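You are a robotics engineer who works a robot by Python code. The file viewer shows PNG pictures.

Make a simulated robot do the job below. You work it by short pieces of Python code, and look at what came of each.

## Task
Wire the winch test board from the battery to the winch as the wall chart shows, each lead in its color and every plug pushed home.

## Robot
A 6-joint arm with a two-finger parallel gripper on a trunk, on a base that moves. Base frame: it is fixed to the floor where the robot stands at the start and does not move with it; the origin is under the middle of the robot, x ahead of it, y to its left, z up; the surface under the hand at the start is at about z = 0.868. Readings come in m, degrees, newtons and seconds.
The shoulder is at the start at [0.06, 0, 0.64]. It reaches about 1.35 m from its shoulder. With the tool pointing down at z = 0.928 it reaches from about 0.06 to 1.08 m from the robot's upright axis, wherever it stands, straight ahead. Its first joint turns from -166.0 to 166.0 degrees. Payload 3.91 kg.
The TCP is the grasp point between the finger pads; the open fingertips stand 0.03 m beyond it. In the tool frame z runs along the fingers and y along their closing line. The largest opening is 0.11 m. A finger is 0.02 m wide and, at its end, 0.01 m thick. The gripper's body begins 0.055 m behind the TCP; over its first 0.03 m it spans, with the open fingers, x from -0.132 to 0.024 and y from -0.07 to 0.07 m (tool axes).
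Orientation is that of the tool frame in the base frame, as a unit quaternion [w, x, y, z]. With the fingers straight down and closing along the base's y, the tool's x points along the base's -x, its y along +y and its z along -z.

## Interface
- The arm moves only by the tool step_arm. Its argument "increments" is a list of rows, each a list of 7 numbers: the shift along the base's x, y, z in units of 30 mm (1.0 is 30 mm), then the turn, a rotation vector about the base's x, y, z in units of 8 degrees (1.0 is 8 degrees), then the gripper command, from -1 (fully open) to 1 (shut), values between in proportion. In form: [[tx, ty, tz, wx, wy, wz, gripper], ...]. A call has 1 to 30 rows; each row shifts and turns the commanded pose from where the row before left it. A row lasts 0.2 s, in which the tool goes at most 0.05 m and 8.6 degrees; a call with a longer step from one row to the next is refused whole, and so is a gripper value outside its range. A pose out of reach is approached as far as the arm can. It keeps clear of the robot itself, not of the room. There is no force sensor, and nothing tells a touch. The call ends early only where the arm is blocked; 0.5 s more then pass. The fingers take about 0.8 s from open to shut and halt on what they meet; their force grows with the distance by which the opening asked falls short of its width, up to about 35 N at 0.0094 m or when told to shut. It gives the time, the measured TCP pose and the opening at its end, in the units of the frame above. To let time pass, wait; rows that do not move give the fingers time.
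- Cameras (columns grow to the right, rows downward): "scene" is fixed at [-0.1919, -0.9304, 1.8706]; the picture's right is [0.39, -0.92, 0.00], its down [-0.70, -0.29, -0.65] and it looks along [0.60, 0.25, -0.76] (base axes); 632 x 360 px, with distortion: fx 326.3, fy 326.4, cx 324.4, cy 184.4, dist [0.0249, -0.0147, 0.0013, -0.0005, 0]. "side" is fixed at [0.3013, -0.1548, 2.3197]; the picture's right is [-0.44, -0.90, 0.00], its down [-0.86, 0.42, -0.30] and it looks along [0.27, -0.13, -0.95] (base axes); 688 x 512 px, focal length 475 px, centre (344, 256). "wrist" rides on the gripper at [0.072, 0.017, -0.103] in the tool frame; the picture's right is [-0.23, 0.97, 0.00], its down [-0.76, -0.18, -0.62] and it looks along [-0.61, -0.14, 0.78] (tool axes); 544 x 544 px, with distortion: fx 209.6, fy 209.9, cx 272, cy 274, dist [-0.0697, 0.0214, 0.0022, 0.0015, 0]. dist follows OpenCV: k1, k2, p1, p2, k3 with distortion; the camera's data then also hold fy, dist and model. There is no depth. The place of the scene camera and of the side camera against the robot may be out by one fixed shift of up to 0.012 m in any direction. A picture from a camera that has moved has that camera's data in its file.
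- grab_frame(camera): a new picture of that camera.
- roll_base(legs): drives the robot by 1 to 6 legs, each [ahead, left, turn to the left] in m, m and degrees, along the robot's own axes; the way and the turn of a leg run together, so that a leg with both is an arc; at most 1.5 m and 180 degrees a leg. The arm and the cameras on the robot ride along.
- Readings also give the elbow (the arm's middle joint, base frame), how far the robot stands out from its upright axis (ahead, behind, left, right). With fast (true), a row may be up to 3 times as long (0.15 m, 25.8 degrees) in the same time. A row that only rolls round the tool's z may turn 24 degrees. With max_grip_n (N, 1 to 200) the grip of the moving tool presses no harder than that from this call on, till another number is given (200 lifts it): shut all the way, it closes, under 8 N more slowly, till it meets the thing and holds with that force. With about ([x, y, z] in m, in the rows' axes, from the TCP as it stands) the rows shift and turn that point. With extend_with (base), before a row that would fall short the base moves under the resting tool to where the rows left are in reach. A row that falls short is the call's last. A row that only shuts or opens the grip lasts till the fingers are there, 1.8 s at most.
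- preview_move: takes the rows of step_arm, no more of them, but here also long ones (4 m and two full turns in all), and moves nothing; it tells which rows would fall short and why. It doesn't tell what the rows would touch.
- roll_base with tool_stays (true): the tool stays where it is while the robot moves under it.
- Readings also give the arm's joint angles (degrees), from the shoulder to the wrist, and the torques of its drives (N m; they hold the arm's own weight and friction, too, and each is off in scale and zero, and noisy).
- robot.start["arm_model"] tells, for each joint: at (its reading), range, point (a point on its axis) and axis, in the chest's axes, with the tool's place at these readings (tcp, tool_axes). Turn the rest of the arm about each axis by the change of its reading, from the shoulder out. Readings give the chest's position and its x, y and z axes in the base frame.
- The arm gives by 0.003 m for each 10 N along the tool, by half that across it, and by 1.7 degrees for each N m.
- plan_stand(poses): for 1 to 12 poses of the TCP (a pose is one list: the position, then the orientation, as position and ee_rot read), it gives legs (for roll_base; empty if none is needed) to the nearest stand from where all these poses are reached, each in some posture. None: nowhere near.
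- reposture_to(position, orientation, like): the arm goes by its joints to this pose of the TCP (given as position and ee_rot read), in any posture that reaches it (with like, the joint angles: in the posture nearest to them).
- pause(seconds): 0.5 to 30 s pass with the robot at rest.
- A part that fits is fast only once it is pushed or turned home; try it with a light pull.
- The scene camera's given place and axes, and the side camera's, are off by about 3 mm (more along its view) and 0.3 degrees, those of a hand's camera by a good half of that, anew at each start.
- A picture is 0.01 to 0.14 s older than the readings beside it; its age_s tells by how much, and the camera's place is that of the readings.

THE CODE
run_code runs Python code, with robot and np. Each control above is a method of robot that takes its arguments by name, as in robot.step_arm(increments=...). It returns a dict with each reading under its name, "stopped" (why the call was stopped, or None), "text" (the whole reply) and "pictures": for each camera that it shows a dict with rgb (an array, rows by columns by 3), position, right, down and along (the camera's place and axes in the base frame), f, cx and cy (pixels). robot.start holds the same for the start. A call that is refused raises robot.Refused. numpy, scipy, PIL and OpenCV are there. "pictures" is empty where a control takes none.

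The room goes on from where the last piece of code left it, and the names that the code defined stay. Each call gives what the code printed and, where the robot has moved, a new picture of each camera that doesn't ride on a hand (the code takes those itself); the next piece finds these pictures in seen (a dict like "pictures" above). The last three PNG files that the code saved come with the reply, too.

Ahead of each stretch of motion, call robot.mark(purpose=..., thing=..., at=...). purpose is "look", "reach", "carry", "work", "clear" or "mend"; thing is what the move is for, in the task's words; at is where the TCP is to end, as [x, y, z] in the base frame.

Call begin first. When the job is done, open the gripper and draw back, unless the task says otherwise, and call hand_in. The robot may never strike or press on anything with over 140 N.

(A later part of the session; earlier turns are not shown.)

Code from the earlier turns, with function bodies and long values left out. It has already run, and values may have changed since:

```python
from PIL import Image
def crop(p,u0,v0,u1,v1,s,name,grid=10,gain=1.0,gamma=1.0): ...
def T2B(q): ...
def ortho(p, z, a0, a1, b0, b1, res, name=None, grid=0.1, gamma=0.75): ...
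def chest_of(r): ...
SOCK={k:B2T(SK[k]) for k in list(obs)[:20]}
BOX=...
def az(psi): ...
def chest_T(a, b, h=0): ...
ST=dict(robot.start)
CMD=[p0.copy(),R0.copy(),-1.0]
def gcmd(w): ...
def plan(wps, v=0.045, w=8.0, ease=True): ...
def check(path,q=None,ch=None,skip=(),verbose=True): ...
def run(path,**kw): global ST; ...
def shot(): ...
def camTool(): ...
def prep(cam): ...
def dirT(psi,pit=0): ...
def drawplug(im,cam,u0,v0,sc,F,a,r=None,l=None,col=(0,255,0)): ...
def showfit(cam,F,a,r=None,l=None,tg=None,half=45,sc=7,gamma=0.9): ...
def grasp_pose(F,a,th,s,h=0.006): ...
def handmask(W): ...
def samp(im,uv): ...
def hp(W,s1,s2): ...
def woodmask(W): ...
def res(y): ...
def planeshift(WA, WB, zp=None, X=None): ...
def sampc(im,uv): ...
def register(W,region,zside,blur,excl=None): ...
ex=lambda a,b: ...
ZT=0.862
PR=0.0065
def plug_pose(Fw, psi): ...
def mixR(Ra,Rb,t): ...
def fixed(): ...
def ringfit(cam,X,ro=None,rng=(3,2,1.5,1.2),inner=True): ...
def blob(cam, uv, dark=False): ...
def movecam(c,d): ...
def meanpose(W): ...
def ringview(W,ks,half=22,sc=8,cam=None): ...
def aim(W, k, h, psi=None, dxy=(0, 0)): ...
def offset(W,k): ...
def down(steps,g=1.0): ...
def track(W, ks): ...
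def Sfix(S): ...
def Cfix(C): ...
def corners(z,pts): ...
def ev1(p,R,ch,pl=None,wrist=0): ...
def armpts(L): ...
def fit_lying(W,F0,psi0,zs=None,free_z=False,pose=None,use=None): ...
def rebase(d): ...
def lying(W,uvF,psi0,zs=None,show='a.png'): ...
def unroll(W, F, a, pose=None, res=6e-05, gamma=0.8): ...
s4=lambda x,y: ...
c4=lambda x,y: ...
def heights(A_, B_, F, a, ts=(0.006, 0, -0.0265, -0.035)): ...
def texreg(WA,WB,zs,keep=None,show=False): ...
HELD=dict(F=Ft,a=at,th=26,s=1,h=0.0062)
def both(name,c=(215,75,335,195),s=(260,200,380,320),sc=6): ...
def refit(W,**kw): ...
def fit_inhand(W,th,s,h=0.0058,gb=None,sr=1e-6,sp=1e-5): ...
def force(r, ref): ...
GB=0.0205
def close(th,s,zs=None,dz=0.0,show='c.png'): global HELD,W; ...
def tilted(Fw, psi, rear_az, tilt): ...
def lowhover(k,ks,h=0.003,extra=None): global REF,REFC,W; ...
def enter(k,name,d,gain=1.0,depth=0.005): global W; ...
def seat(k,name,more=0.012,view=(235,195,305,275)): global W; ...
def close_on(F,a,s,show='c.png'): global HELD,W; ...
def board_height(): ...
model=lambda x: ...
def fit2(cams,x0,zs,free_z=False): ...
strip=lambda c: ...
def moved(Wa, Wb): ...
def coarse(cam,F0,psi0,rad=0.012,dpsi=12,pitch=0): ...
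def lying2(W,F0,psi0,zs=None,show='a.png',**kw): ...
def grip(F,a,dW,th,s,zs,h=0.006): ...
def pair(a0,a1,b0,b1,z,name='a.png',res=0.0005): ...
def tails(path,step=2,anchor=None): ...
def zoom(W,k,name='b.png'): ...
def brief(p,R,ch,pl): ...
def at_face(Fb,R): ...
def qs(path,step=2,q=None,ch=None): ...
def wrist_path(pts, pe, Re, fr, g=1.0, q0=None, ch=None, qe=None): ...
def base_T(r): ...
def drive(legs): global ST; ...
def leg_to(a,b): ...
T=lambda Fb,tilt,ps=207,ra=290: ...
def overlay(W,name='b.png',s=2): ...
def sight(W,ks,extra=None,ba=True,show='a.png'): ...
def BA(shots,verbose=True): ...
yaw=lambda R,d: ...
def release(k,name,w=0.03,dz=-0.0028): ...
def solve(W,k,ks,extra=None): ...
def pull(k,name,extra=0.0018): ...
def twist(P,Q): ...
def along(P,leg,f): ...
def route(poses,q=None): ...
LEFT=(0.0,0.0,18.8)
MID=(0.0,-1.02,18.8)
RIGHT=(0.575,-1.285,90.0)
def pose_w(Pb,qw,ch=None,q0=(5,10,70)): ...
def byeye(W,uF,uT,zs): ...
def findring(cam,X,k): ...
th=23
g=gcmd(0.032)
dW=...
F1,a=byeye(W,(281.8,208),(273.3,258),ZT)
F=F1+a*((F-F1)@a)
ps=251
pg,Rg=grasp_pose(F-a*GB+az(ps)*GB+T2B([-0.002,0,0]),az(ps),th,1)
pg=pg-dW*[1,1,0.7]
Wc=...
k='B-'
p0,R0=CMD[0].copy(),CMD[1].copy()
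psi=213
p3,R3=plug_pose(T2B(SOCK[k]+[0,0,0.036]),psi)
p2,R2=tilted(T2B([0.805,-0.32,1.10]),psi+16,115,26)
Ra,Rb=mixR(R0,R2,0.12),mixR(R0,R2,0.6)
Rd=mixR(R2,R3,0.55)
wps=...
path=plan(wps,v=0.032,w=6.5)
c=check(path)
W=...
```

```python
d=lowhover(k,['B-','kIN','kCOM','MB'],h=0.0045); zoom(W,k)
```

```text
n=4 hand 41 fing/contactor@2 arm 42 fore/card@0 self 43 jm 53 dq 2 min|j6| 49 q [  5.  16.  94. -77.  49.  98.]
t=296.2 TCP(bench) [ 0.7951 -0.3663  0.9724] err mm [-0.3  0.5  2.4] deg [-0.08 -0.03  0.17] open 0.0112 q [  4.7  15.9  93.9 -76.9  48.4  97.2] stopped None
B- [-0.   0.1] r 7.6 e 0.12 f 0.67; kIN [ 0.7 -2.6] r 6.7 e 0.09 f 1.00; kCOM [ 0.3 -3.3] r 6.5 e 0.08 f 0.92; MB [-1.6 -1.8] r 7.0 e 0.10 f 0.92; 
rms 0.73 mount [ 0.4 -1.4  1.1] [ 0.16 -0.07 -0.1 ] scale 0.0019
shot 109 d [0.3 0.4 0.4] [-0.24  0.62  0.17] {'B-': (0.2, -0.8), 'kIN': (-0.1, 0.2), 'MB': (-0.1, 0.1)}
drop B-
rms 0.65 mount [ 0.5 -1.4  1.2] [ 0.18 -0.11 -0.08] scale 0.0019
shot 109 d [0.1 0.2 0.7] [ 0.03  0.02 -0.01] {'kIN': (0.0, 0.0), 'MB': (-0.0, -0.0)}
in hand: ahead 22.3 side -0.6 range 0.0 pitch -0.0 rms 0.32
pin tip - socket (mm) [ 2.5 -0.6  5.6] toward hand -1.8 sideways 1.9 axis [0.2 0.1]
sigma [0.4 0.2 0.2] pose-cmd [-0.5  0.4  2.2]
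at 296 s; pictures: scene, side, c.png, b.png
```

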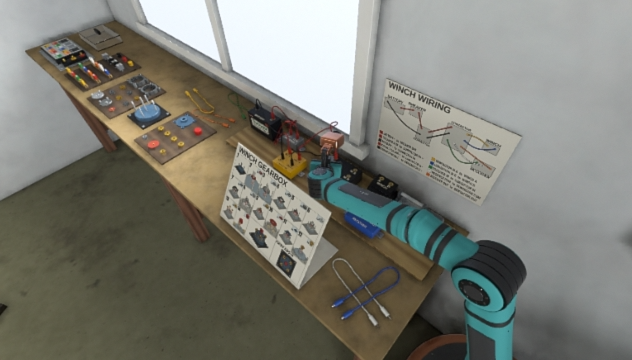

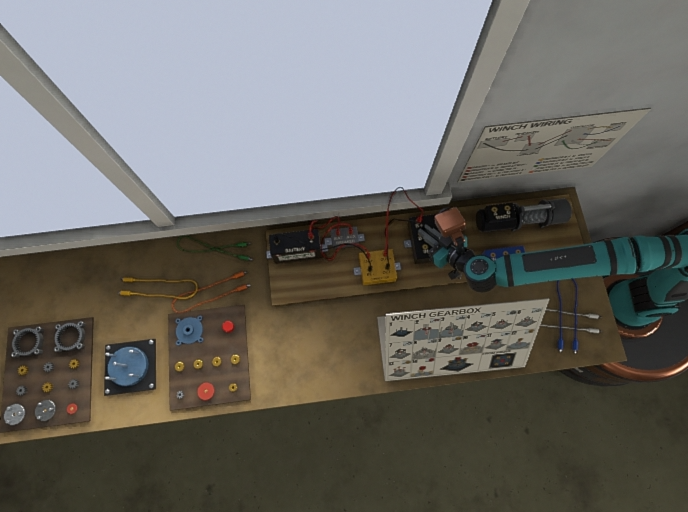

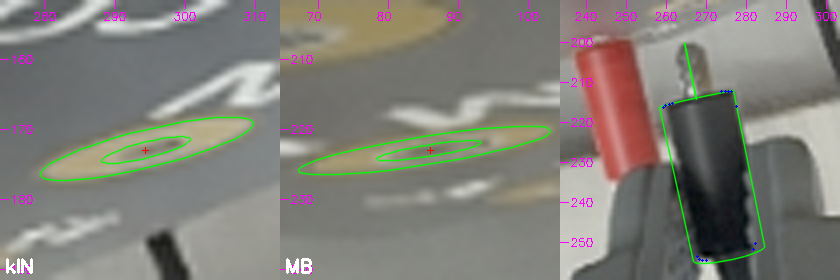

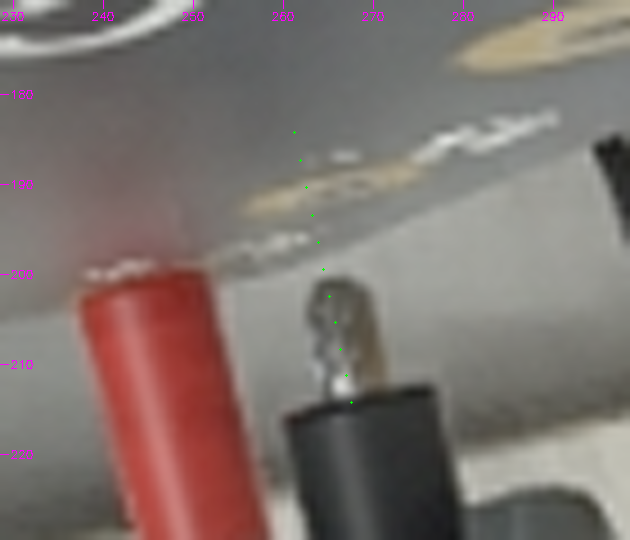

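```python
_refit=refit
def refit(W,**kw):
    Ft,at,tg,ct=_refit(W,**kw); Ft=Ft.copy(); Ft[1]=0.0002; return Ft,at,tg,ct
HELD['F'][1]=0.0002; d=offset(W,k)
enter(k,'black plug in contactor B -',d,gain=0.9,depth=0.0048)
```

```text
pin tip - socket (mm) [2.1 0.1 5.6] toward hand -1.8 sideways 1.1 axis [0.2 0.1]
t=297.3 TCP(bench) [ 0.7921 -0.3679  0.962 ] err mm [-1.4 -1.   2.5] deg [ 0.42 -0.24  0.27] open 0.0112 q [  4.6  16.1  94.9 -78.3  48.1  99.2] stopped None
force [5.9 2.6]
in hand: ahead 22.1 side 0.2 range 0.0 pitch 0.0 rms 0.25
at 297 s; pictures: scene, side, b.png
```

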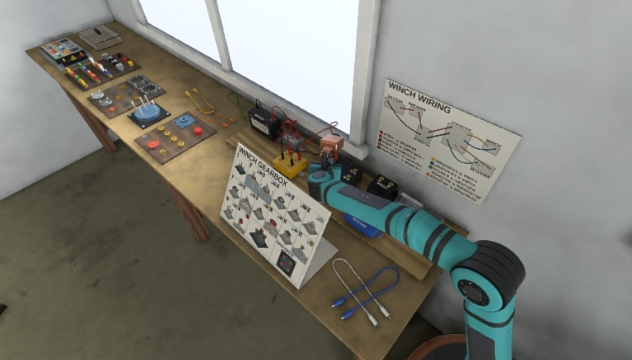

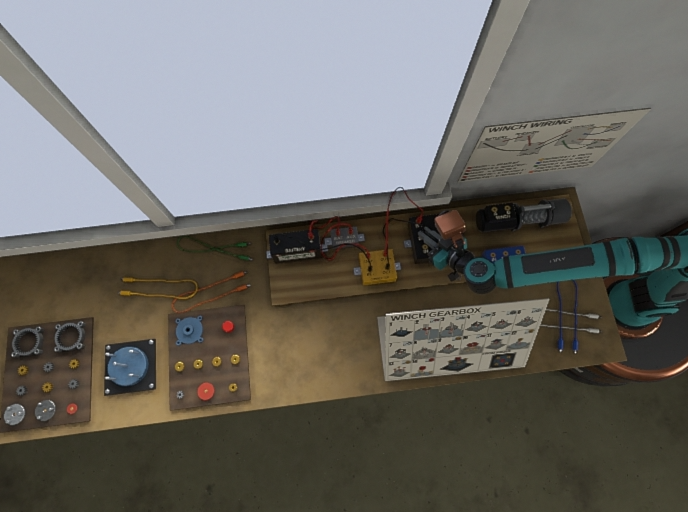

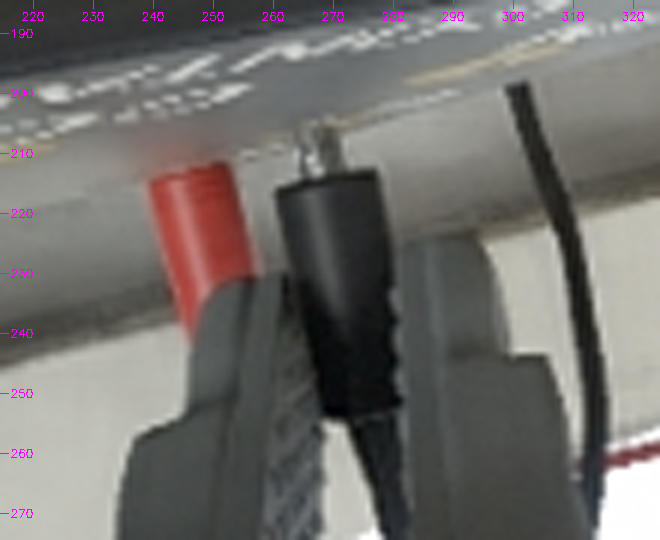

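```python
ok=seat(k,'black plug in contactor B -',more=0.0115); print(ok)
S,C=fixed(); ortho(Sfix(S),ZT+PR,0.66,0.93,0.15,0.65,0.0004,'a.png',grid=0.05,gamma=0.55)
```

```text
t=298.4 TCP(bench) [ 0.7916 -0.3675  0.9555] err mm [-1.9 -0.7  7.5] deg [ 1.01 -0.59  0.52] open 0.0111 q [  4.5  16.2  95.8 -80.2  47.7 101.4] stopped None
press force [18.4 14.3] hand sank 6.5 mm
in hand: ahead 20.3 side 0.3 range 0.0 pitch -0.0 rms 0.36
t=299.1 TCP(bench) [ 0.7919 -0.3669  0.9554] err mm [-1.6 -0.   0.5] deg [0.01 0.02 0.24] open 0.0111 q [  4.6  16.2  95.2 -78.5  48.   99.6] stopped None
pull force [-0.9  1.9] hand rose -0.1 mm
t=299.6 TCP(bench) [ 0.7924 -0.3677  0.9559] err mm [-1.1 -0.8 -0.5] deg [-0.02  0.29  0.3 ] open 0.0111 q [  4.6  16.2  95.2 -78.   47.9  99.3] stopped None
pull force [-6.6 -1.5]
True
at 300 s; pictures: scene, side, b.png, a.png
```

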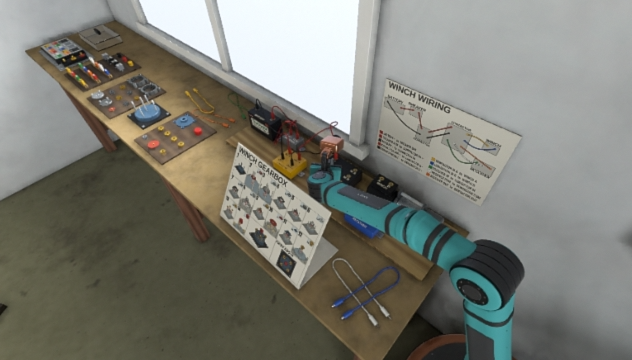

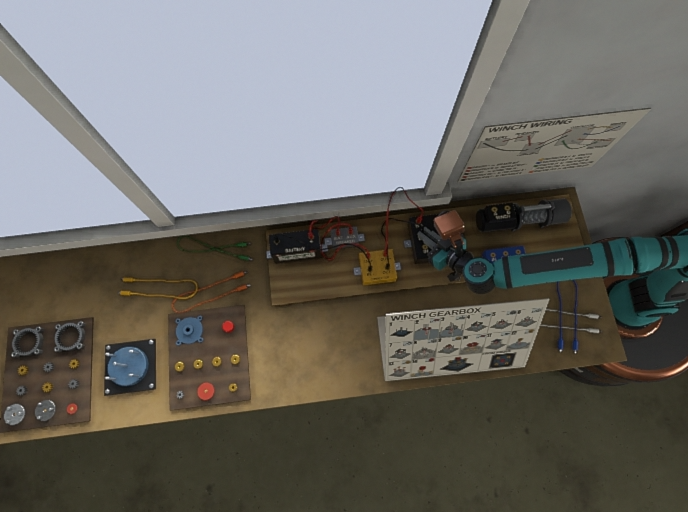

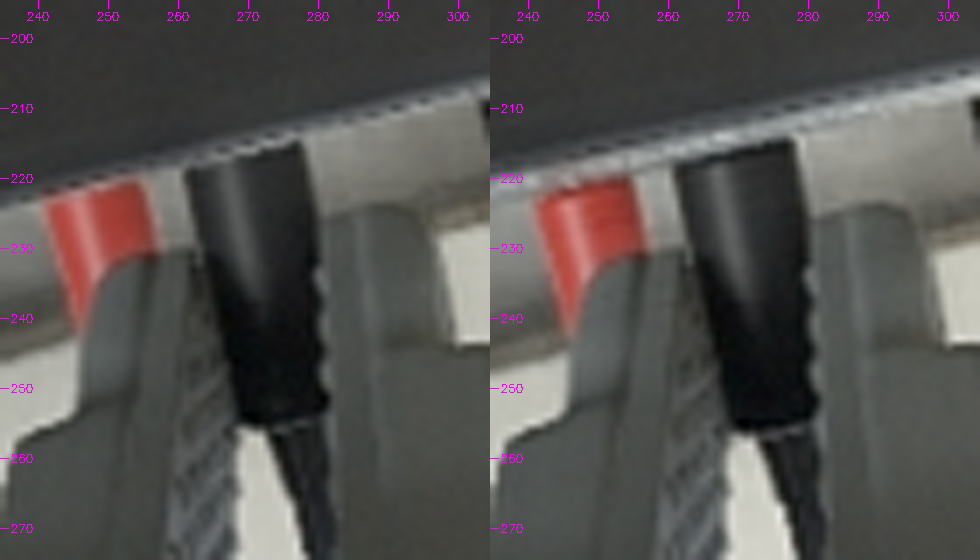

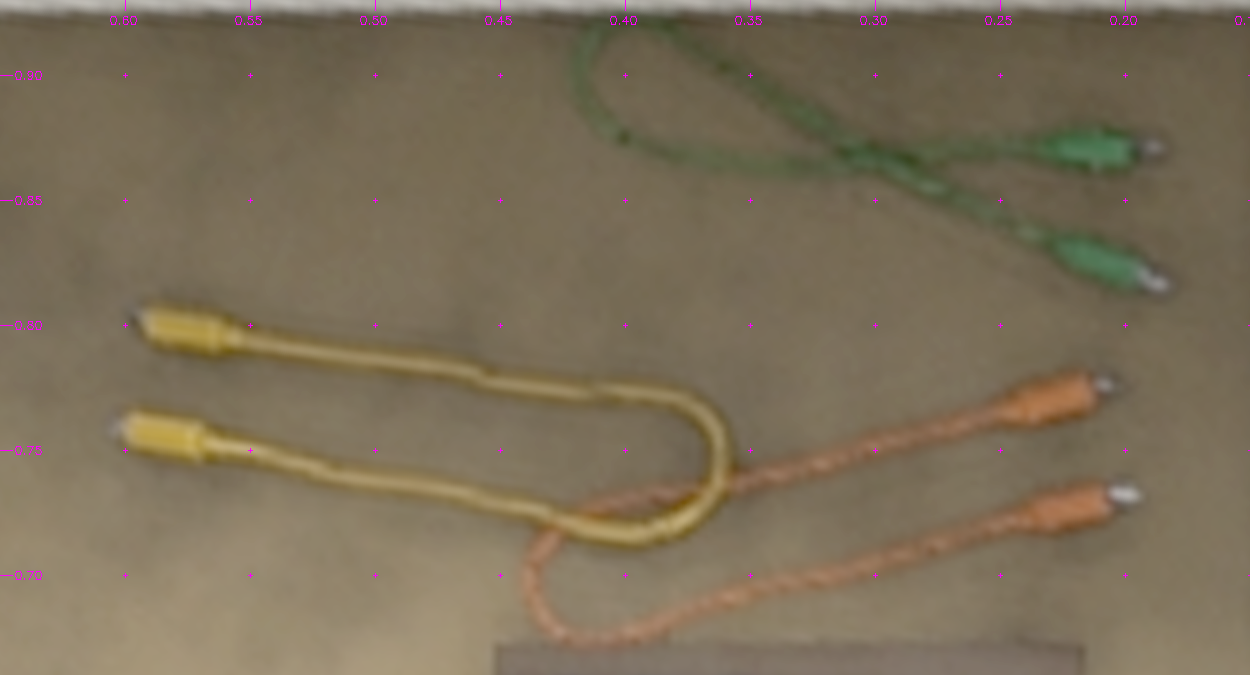

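```python
def go_left(k,name,thing,pg,qw=(15,85,102),dz=-0.0015,yaws=(5,14),stand=LEFT):
    g=gcmd(0.03); p0,R0=CMD[0]+[0,0,dz],CMD[1].copy(); pt,Rt,qt=pose_w([0.66,-0.58,1.27],list(qw)); R1=yaw(R0,yaws[0]); R2=yaw(R0,yaws[1])
    p2=p0-R0[:,2]*0.035+T2B([0,-0.02,0.055]); pm=(p2+pt)/2+T2B([0.02,0.03,0.015])
    wps=[(p0-R0[:,2]*0.022,R1,g),(p2,R2,g),(pm,mixR(R2,Rt,0.4),g),(pt,Rt,g)]
    c=check(plan(wps)); legs,m=route([MID,stand],c['q'])
    if not(c['arm']>0.025 and c['hand']>0.015 and m>0.05 and c['self']>0.008): return False
    release(k,name,w=0.028,dz=dz); run(plan(wps))
    both('c.png',c=(270,110,410,240),s=(370,180,550,310),sc=5)
    robot.mark(purpose='reach',thing=thing,at=[float(v) for v in pg]); r=drive(legs); return r['stopped'] is None
F0=T2B([0.758,0.600,ZT+PR]); th=28; pg,Rg=grasp_pose(F0,az(82),th,1); print(ev1(pg,Rg,chest_T(0,0,0))); g=gcmd(0.03)
if go_left('B-','black plug in contactor B -','yellow lead, first plug',pg):
    R0=CMD[1].copy(); wps=[(T2B([0.74,0.48,1.06]),mixR(R0,Rg,0.8),g),(pg+[0,0,0.032],Rg,g)]
    path=plan(wps); c=check(path)
    if c and c['hand']>0.012 and c['arm']>0.03:
        run(path); W=shot(); F,a,dW=lying2(W,F0,82,ZT,rad=0.006); overlay(W)
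```

```text
hand=4 housing/tray | q=[-15  23  81  24  59 122] arm=103 wrist/tray self=31
n=16 hand 33 fing/contactor@0 arm 34 wrist/rib12@0 self 22 jm 30 dq 12 min|j6| 37 q [ 12.  -0.  71.  15.  85. 102.]
drive: hand 121 housing/wall arm 178 wrist/wall legs 80 tcp a [0.66 0.72] end [0.678 0.143 1.271]
t=300.3 TCP(bench) [ 0.7932 -0.3678  0.9565] err mm [-0.3 -1.   1.6] deg [ 0.19 -0.    0.2 ] open 0.0282 q [  4.7  16.2  95.3 -78.6  47.8  99.7] stopped None
t=303.9 TCP(bench) [ 0.6596 -0.5796  1.2719] err mm [-0.4  0.4  1.9] deg [-0.04 -0.13 -0.09] open 0.0297 q [ 12.4   0.2  70.8  14.8  85.3 102.1] stopped None
t=312.4 TCP(bench) [0.6626 0.1258 1.2718] err mm [-0.2  0.2  2.9] deg [-0.15  0.02  0.04] open 0.0297 q [ 12.4   0.1  70.8  14.8  85.4 102. ] stopped None
base (bench) [-0.015 -0.025 19.8  ]
n=15 hand 8 housing/tray@14 arm 108 wrist/mull@14 self 20 jm 30 dq 3 min|j6| 63 q [-15.  26.  74.  23.  63. 125.]
at 312 s; pictures: scene, side, c.png
```

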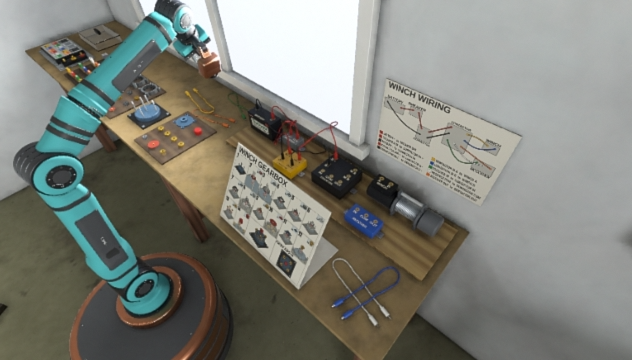

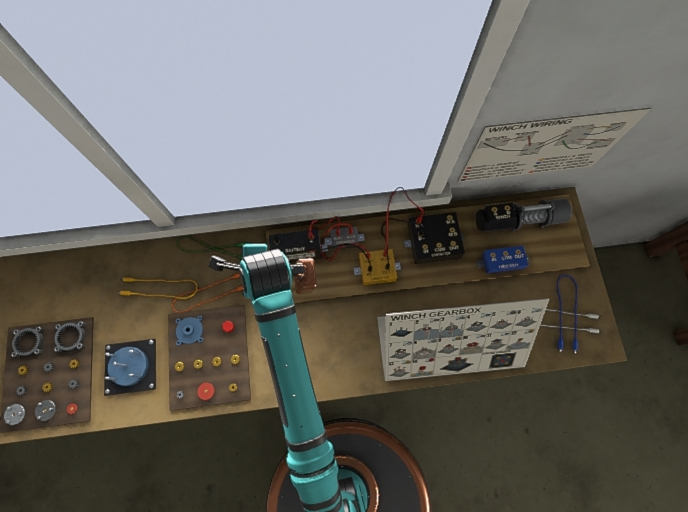

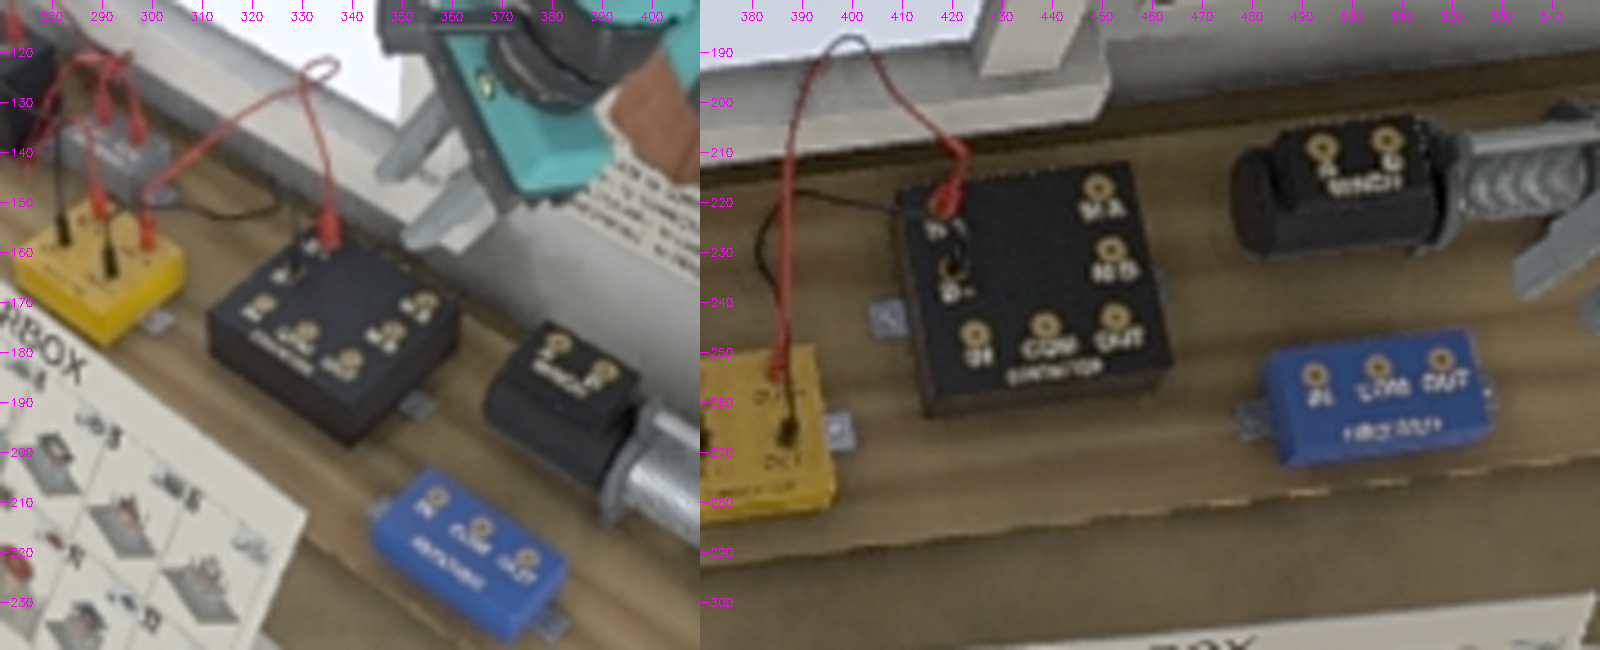

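```python
BOX['tray']=([0.385,0.218,0.86],[0.675,0.455,0.876]); BOX['parts']=([0.40,0.23,0.86],[0.658,0.44,0.905])
pg,Rg=grasp_pose(F0,az(85),th,1); wps=[(T2B([0.74,0.48,1.06]),mixR(R0,Rg,0.8),g),(pg+[0,0,0.032],Rg,g)]
path=plan(wps); c=check(path); print(ev1(pg,Rg,chest_of(ST)))
if c and c['hand']>0.012 and c['arm']>0.03:
    run(path); W=shot(); F,a,dW=lying2(W,F0,82,ZT,rad=0.006); overlay(W)
```

```text
n=15 hand 32 housing/parts@14 arm 101 wrist/mull@14 self 20 jm 30 dq 3 min|j6| 64 q [-15.  27.  73.  24.  64. 122.]
hand=15 housing/tray | q=[-15  27  76  24  61 120] arm=100 wrist/sill self=30
t=316.5 TCP(bench) [0.7539 0.5708 0.9305] err mm [-1.5  0.5  4.8] deg [-0.24 -0.01  0.09] open 0.0297 q [-14.8  25.8  72.8  23.5  64.6 122.3] stopped None
face [0.7596 0.5977 0.8685] psi 79.7 rms 0.30 | by size dz -3.2 | pose-cmd [-1.2  0.6  3.4]
at 317 s; pictures: scene, side, a.png, b.png
```

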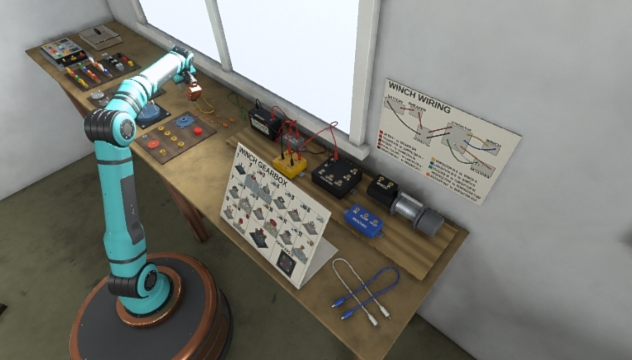

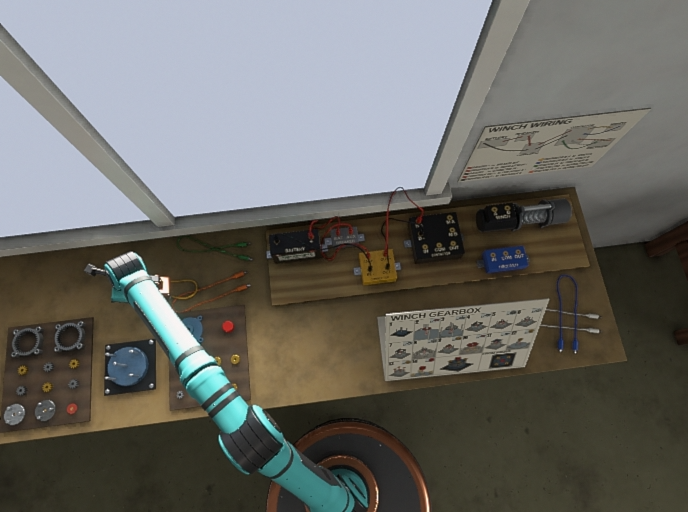

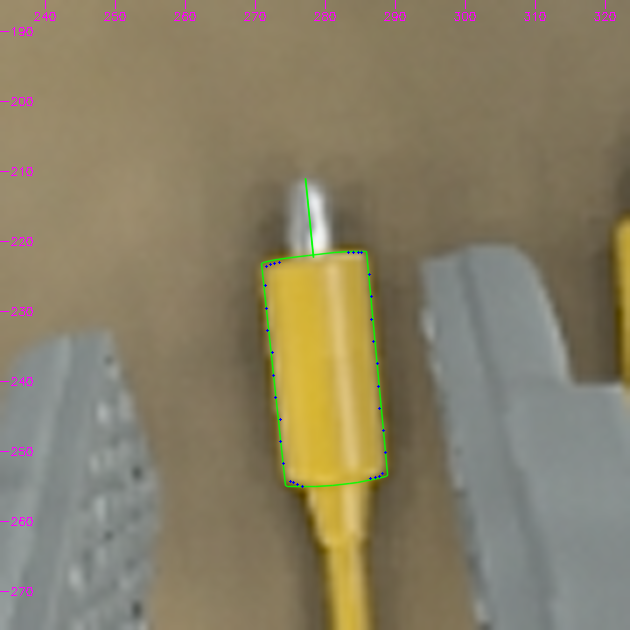

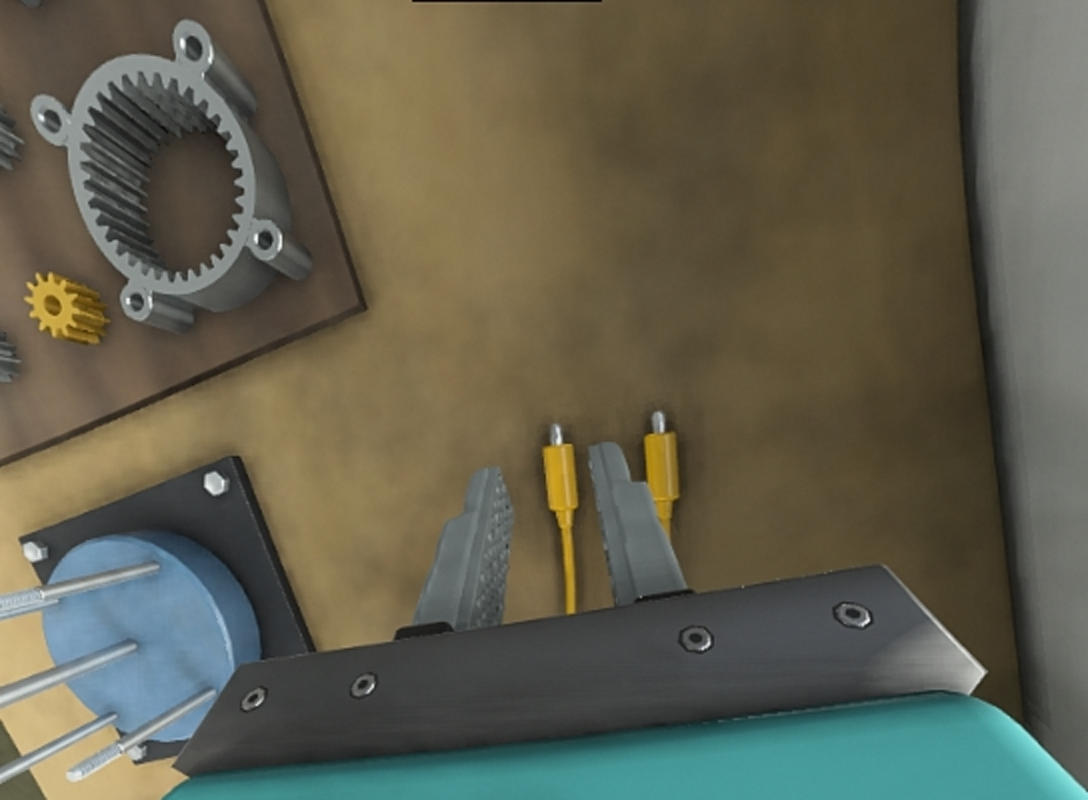

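```python
def grip(F,a,dW,th,zs,ps=None,h=0.006,sh=(0,0,0),lim=0.008):
    a2=a if ps is None else az(ps)
    pg,Rg=grasp_pose(F-a*GB+a2*GB+T2B(list(sh)),a2,th,1,h); pg=pg-dW*[1,1,0.6]
    path=plan([(pg+[0,0,0.012],Rg,CMD[2]),(pg,Rg,CMD[2])],v=0.02); c=check(path)
    if c is None or c['hand']<lim: return False
    run(path); close(th,1,zs); return True
grip(F,a,dW,th,ZT,ps=85); Wc=W
p0,R0=CMD[0].copy(),CMD[1].copy(); bs=base_T(ST)
p2,R2=tilted(T2B([0.68+bs[0],0.15+bs[1],1.48]),123,208,35)
pts=[p0+[0,0,0.05],T2B([0.74,0.53,1.06]),T2B([0.72,0.48,1.20]),T2B([0.69,0.40,1.33]),T2B([0.66,0.28,1.44])]
wps=wrist_path(pts,p2,R2,[0.04,0.25,0.45,0.65,0.85])
path=plan(wps,v=0.034,w=6.5); c=check(path); legs,m=route([MID,RIGHT],c['q'])
```

```text
n=2 hand 14 housing/table@1 arm 98 wrist/sill@1 self 29 jm 51 dq 2 min|j6| 61 q [-15.  27.  76.  25.  61. 120.]
t=317.5 TCP(bench) [0.7534 0.5694 0.8948] err mm [-2.9  1.6  3.1] deg [-0.24 -0.01  0.09] open 0.0297 q [-14.6  26.1  76.2  24.3  61.2 120.4] stopped None
t=318.2 TCP(bench) [0.7532 0.5698 0.8951] err mm [-3.1  2.1  3.4] deg [-0.24 -0.01  0.09] open 0.0112 q [-14.7  26.1  76.1  24.2  61.4 120.6] stopped None
corner above surface 1.3 mm
in hand: ahead 21.0 side 0.6 range 0.0 pitch 0.0 rms 0.26
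n=25 hand 25 housing/tray@0 arm 105 wrist/mull@0 self 25 jm 27 dq 5 min|j6| 61 q [-12.   5.  51. -64.  88.  90.]
drive: hand 256 body/frame arm 174 upper/table legs 82 tcp a [0.63 0.68] end [ 0.638 -0.618  1.504]
at 318 s; pictures: scene, side, c.png
```

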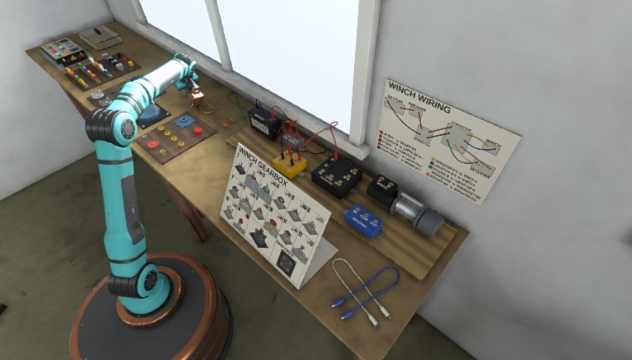

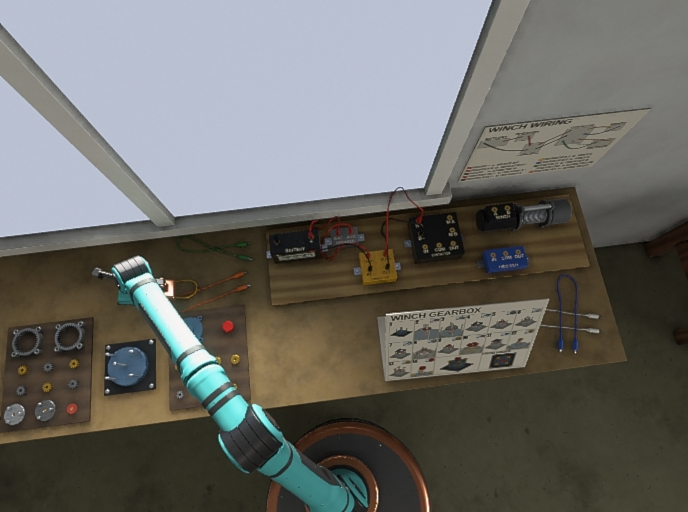

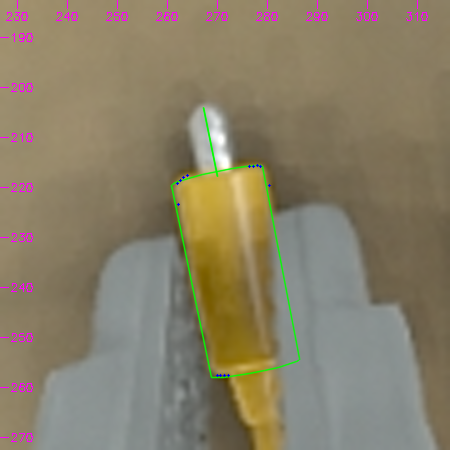

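```python
robot.mark(purpose='carry',thing='yellow lead, plug to contactor M A',at=[float(v) for v in T2B(SOCK['MA']+[0,0,0.06])])
run(path); W=shot(); mv=moved(Wc,W)
S,C=fixed(); i1=crop(C,130,0,310,170,4,None,grid=20,gamma=0.6); i2=crop(S,130,180,330,350,4,None,grid=20,gamma=0.6); Image.fromarray(np.hstack([i1,i2])).save('a.png')
crop(W,240,195,300,290,6,'b.png',gamma=0.6)
```

```text
t=324.3 TCP(bench) [0.6361 0.1383 1.507 ] err mm [ 0.4 -0.7  4.1] deg [-0.25 -0.03 -0.13] open 0.0114 q [-11.6   5.3  49.6 -64.1  87.9  88.6] stopped None
shift in hand [-0.  -1.7 -0. ] rms 0.35 opening 0.0112 0.0114
at 325 s; pictures: scene, side, a.png, b.png
```

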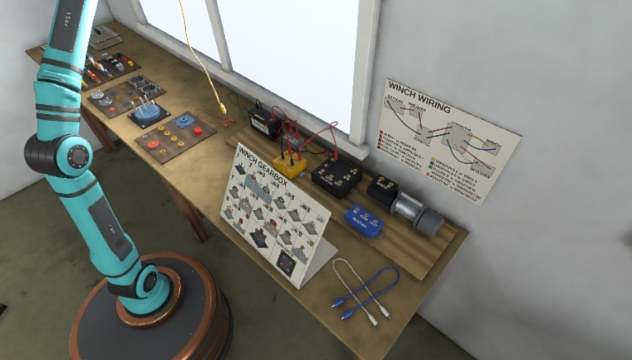

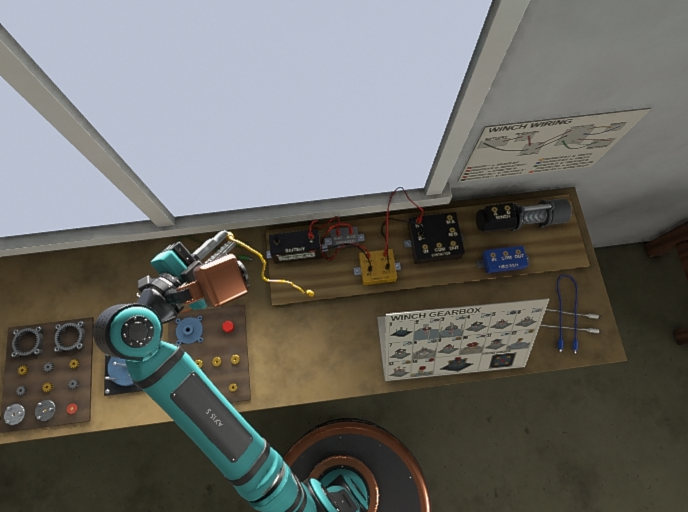

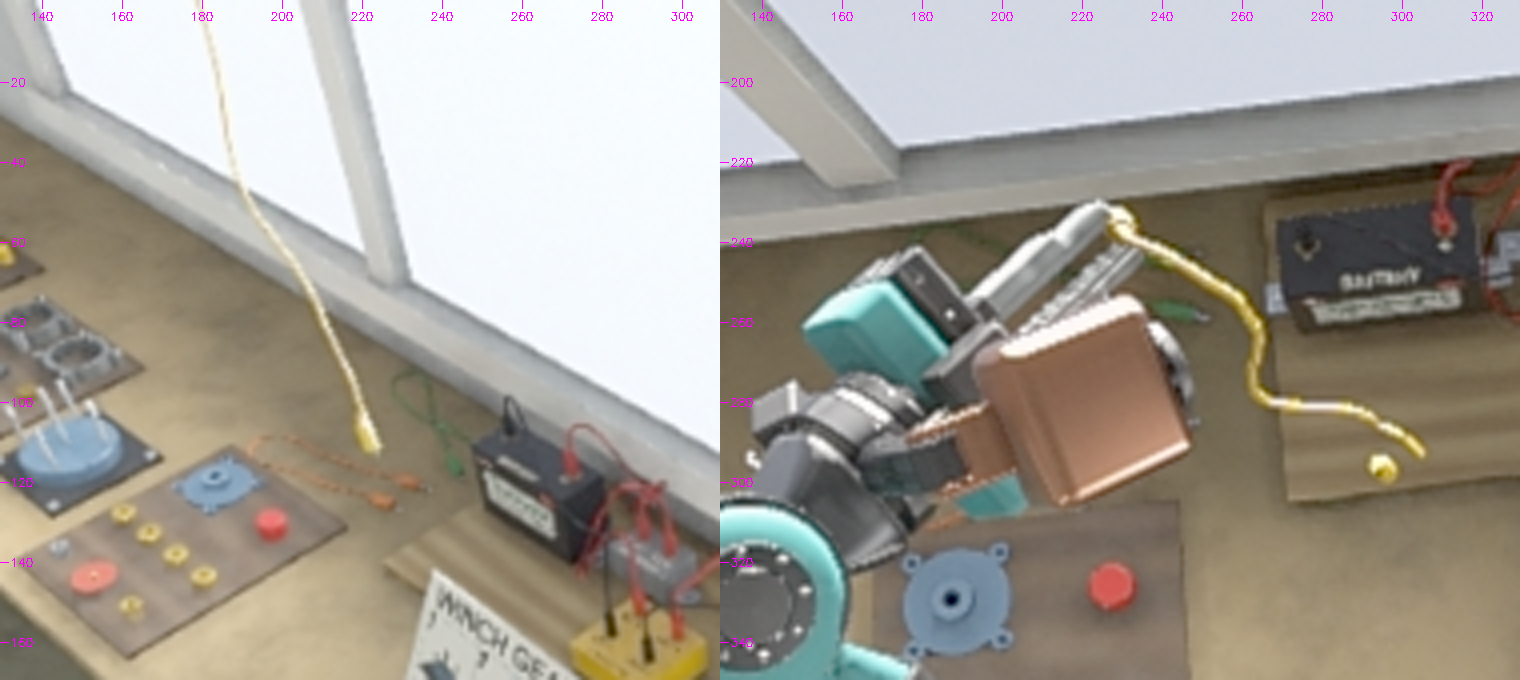

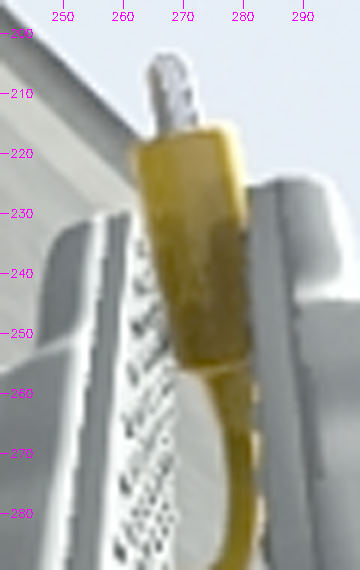

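```python
legs,m=route([MID,RIGHT])
if m>0.05:
    r=drive(legs); W=shot(); moved(Wc,W); overlay(W)
    S,C=both('a.png',c=(300,60,440,260),s=(480,130,688,330),sc=4)
    k='MA'
    for psi in(170,180,190): print(psi,ev1(*plug_pose(T2B(SOCK[k]),psi),chest_of(ST)))
```

```text
drive: hand 256 body/frame arm 173 upper/table legs 82 tcp a [0.63 0.69] end [ 0.639 -0.619  1.509]
t=336.5 TCP(bench) [ 0.648  -0.6334  1.5074] err mm [-2.  -0.3  4.1] deg [-0.06 -0.19 -0.17] open 0.0114 q [-11.7   5.2  49.8 -64.1  87.9  88.8] stopped None
base (bench) [ 0.605 -1.302 91.5  ]
shift in hand [ 0.1 -0.4  0.1] rms 0.29 opening 0.0112 0.0114
170 hand=21 cam/contactor | q=[  5  25  81 -61  88 107] arm=59 fore/card self=17
180 hand=25 body/winch | q=[  5  21  87 -64  79 104] arm=59 fore/card self=24
190 hand=12 body/winch | q=[  5  18  92 -66  69 101] arm=60 wrist/contactor self=31
at 338 s; pictures: scene, side, b.png, a.png
```

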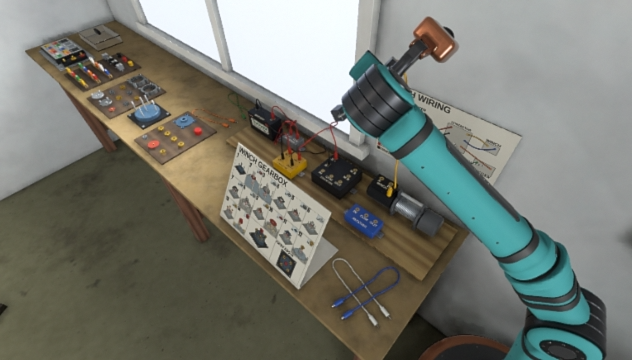

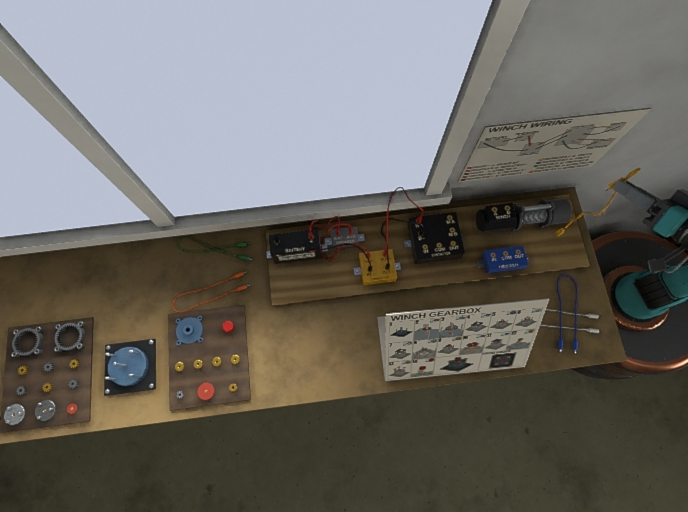

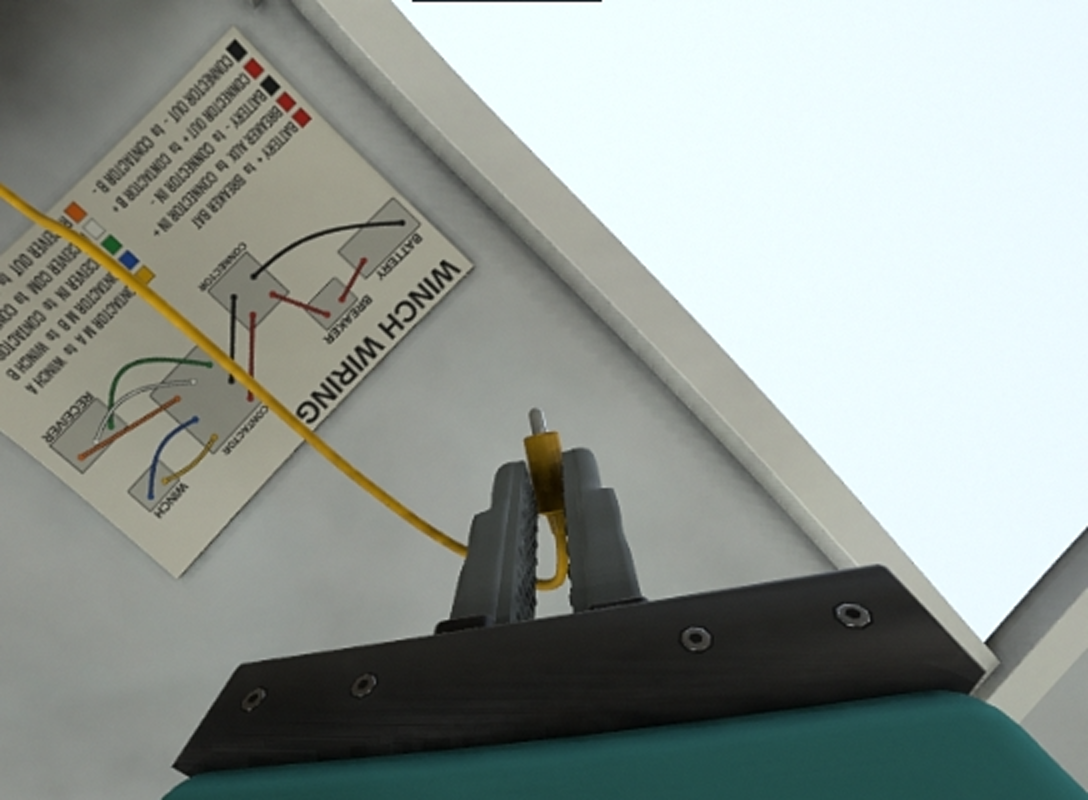

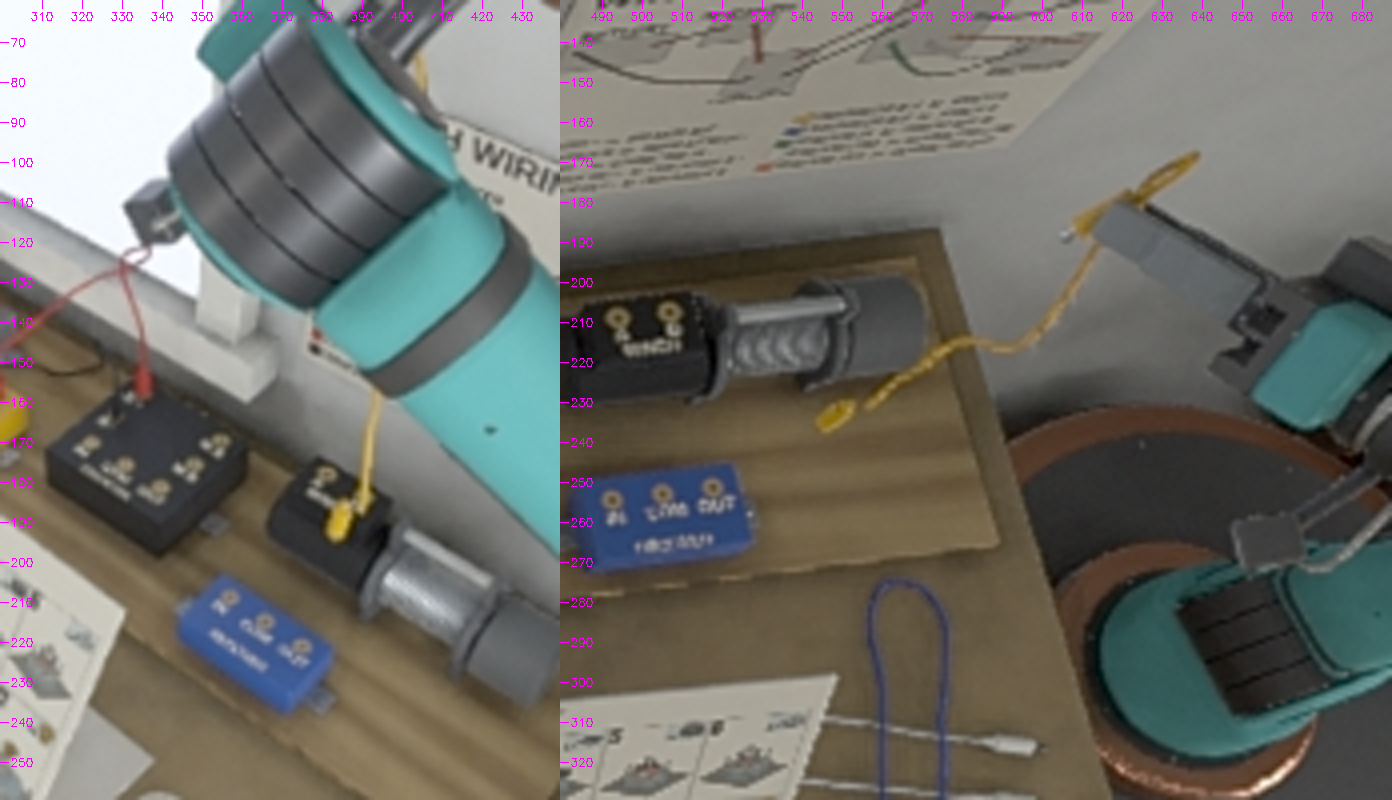

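```python
CMD[0]=CMD[0]+[0,0,0.002]
psi=180; p3,R3=plug_pose(T2B(SOCK[k]+[0,0,0.036]),psi)
wps=[T([0.56,-0.57,1.33],35,182,266),T([0.55,-0.565,1.252],35,182,266),T([0.655,-0.545,1.205],35,194,272),T([0.75,-0.51,1.125],33,202,276),T([0.818,-0.475,1.05],24,194,274),T([0.85,-0.457,0.99],8,184,272),(p3,R3,1.)]
path=plan(wps,v=0.026,w=5); c=check(path); qs(path,2)
```

```text
n=32 hand 19 cam/card@19 arm 13 wrist/card@23 self 5 jm 15 dq 5 min|j6| 58 q [  5.  20.  84. -63.  80. 101.]
0 True [ 0.639 -0.629  1.498] [-13.   6.  51. -65.  89.  91.] self 24 hand 266 housing/wall arm 218 upper/table
2 True [ 0.602 -0.615  1.467] [-16.   7.  53. -69.  92.  96.] self 19 hand 310 housing/wall arm 214 upper/table
4 True [ 0.569 -0.602  1.43 ] [-19.   8.  57. -71.  96. 102.] self 15 hand 271 body/card arm 210 upper/table
6 True [ 0.544 -0.592  1.387] [-21.   9.  61. -72.  99. 108.] self 10 hand 229 body/card arm 208 upper/table
8 True [ 0.53  -0.586  1.339] [-22.   9.  66. -73. 100. 115.] self 6 hand 185 body/card arm 208 upper/table
10 True [ 0.524 -0.584  1.289] [-22.   7.  73. -72.  99. 120.] self 5 hand 142 body/card arm 203 wrist/card
12 True [ 0.549 -0.578  1.254] [-20.   5.  81. -72.  91. 122.] self 10 hand 97 body/card arm 156 wrist/card
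14 True [ 0.598 -0.572  1.239] [-16.   2.  85. -73.  83. 122.] self 16 hand 79 body/card arm 120 wrist/card
16 True [ 0.643 -0.565  1.218] [-11.   0.  90. -73.  75. 121.] self 22 hand 53 cam/card arm 90 wrist/card
18 True [ 0.682 -0.553  1.188] [ -7.  -0.  94. -75.  67. 122.] self 26 hand 21 cam/card arm 60 wrist/card
20 True [ 0.717 -0.539  1.155] [ -3.   0.  97. -77.  60. 123.] self 30 hand 30 cam/card arm 29 wrist/card
22 True [ 0.752 -0.522  1.123] [ -0.   2.  97. -76.  59. 122.] self 32 hand 68 cam/card arm 16 wrist/card
24 True [ 0.783 -0.501  1.089] [  2.   6.  95. -73.  60. 119.] self 31 hand 101 cam/card arm 19 wrist/card
26 True [ 0.806 -0.483  1.056] [  4.  10.  92. -69.  65. 114.] self 30 hand 78 body/wbox arm 34 wrist/card
28 True [ 0.821 -0.467  1.028] [  4.  15.  88. -66.  72. 108.] self 28 hand 62 body/wbox arm 47 wrist/card
30 True [ 0.83  -0.455  0.999] [  5.  19.  85. -64.  79. 102.] self 26 hand 45 body/winch arm 56 fore/card
31 True [ 0.831 -0.452  0.993] [  5.  20.  84. -63.  80. 101.] self 25 hand 42 body/winch arm 57 fore/card
at 338 s; pictures: none, as the robot has not moved
```

```python
wps=[T([0.555,-0.575,1.33],35,191,270),T([0.543,-0.568,1.252],35,191,270),T([0.66,-0.545,1.212],34,202,275),T([0.765,-0.505,1.125],30,211,279),T([0.83,-0.472,1.05],20,199,276),T([0.853,-0.456,0.99],7,185,272),(p3,R3,1.)]
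path=plan(wps,v=0.026,w=5); c=check(path)
if c['hand']>0.022 and c['arm']>0.028 and c['self']>0.008:
    n=len(path)-4; run(path[:n]); rest=path[n:]; W=shot(); moved(Wc,W); overlay(W)
    S,C=both('a.png',c=(300,160,400,280),s=(430,200,560,320),sc=6)
```

```text
n=32 hand 29 cam/card@18 arm 34 wrist/card@23 self 11 jm 22 dq 4 min|j6| 48 q [  5.  20.  84. -63.  80. 101.]
t=346.9 TCP(bench) [ 0.8198 -0.4733  1.0464] err mm [-0.6  0.5  2. ] deg [-0.19 -0.24  0.02] open 0.0114 q [  4.8  11.8  90.7 -67.7  65.8 107. ] stopped None
shift in hand [0.3 0.1 0.1] rms 0.16 opening 0.0112 0.0114
at 347 s; pictures: scene, side, b.png, a.png
```

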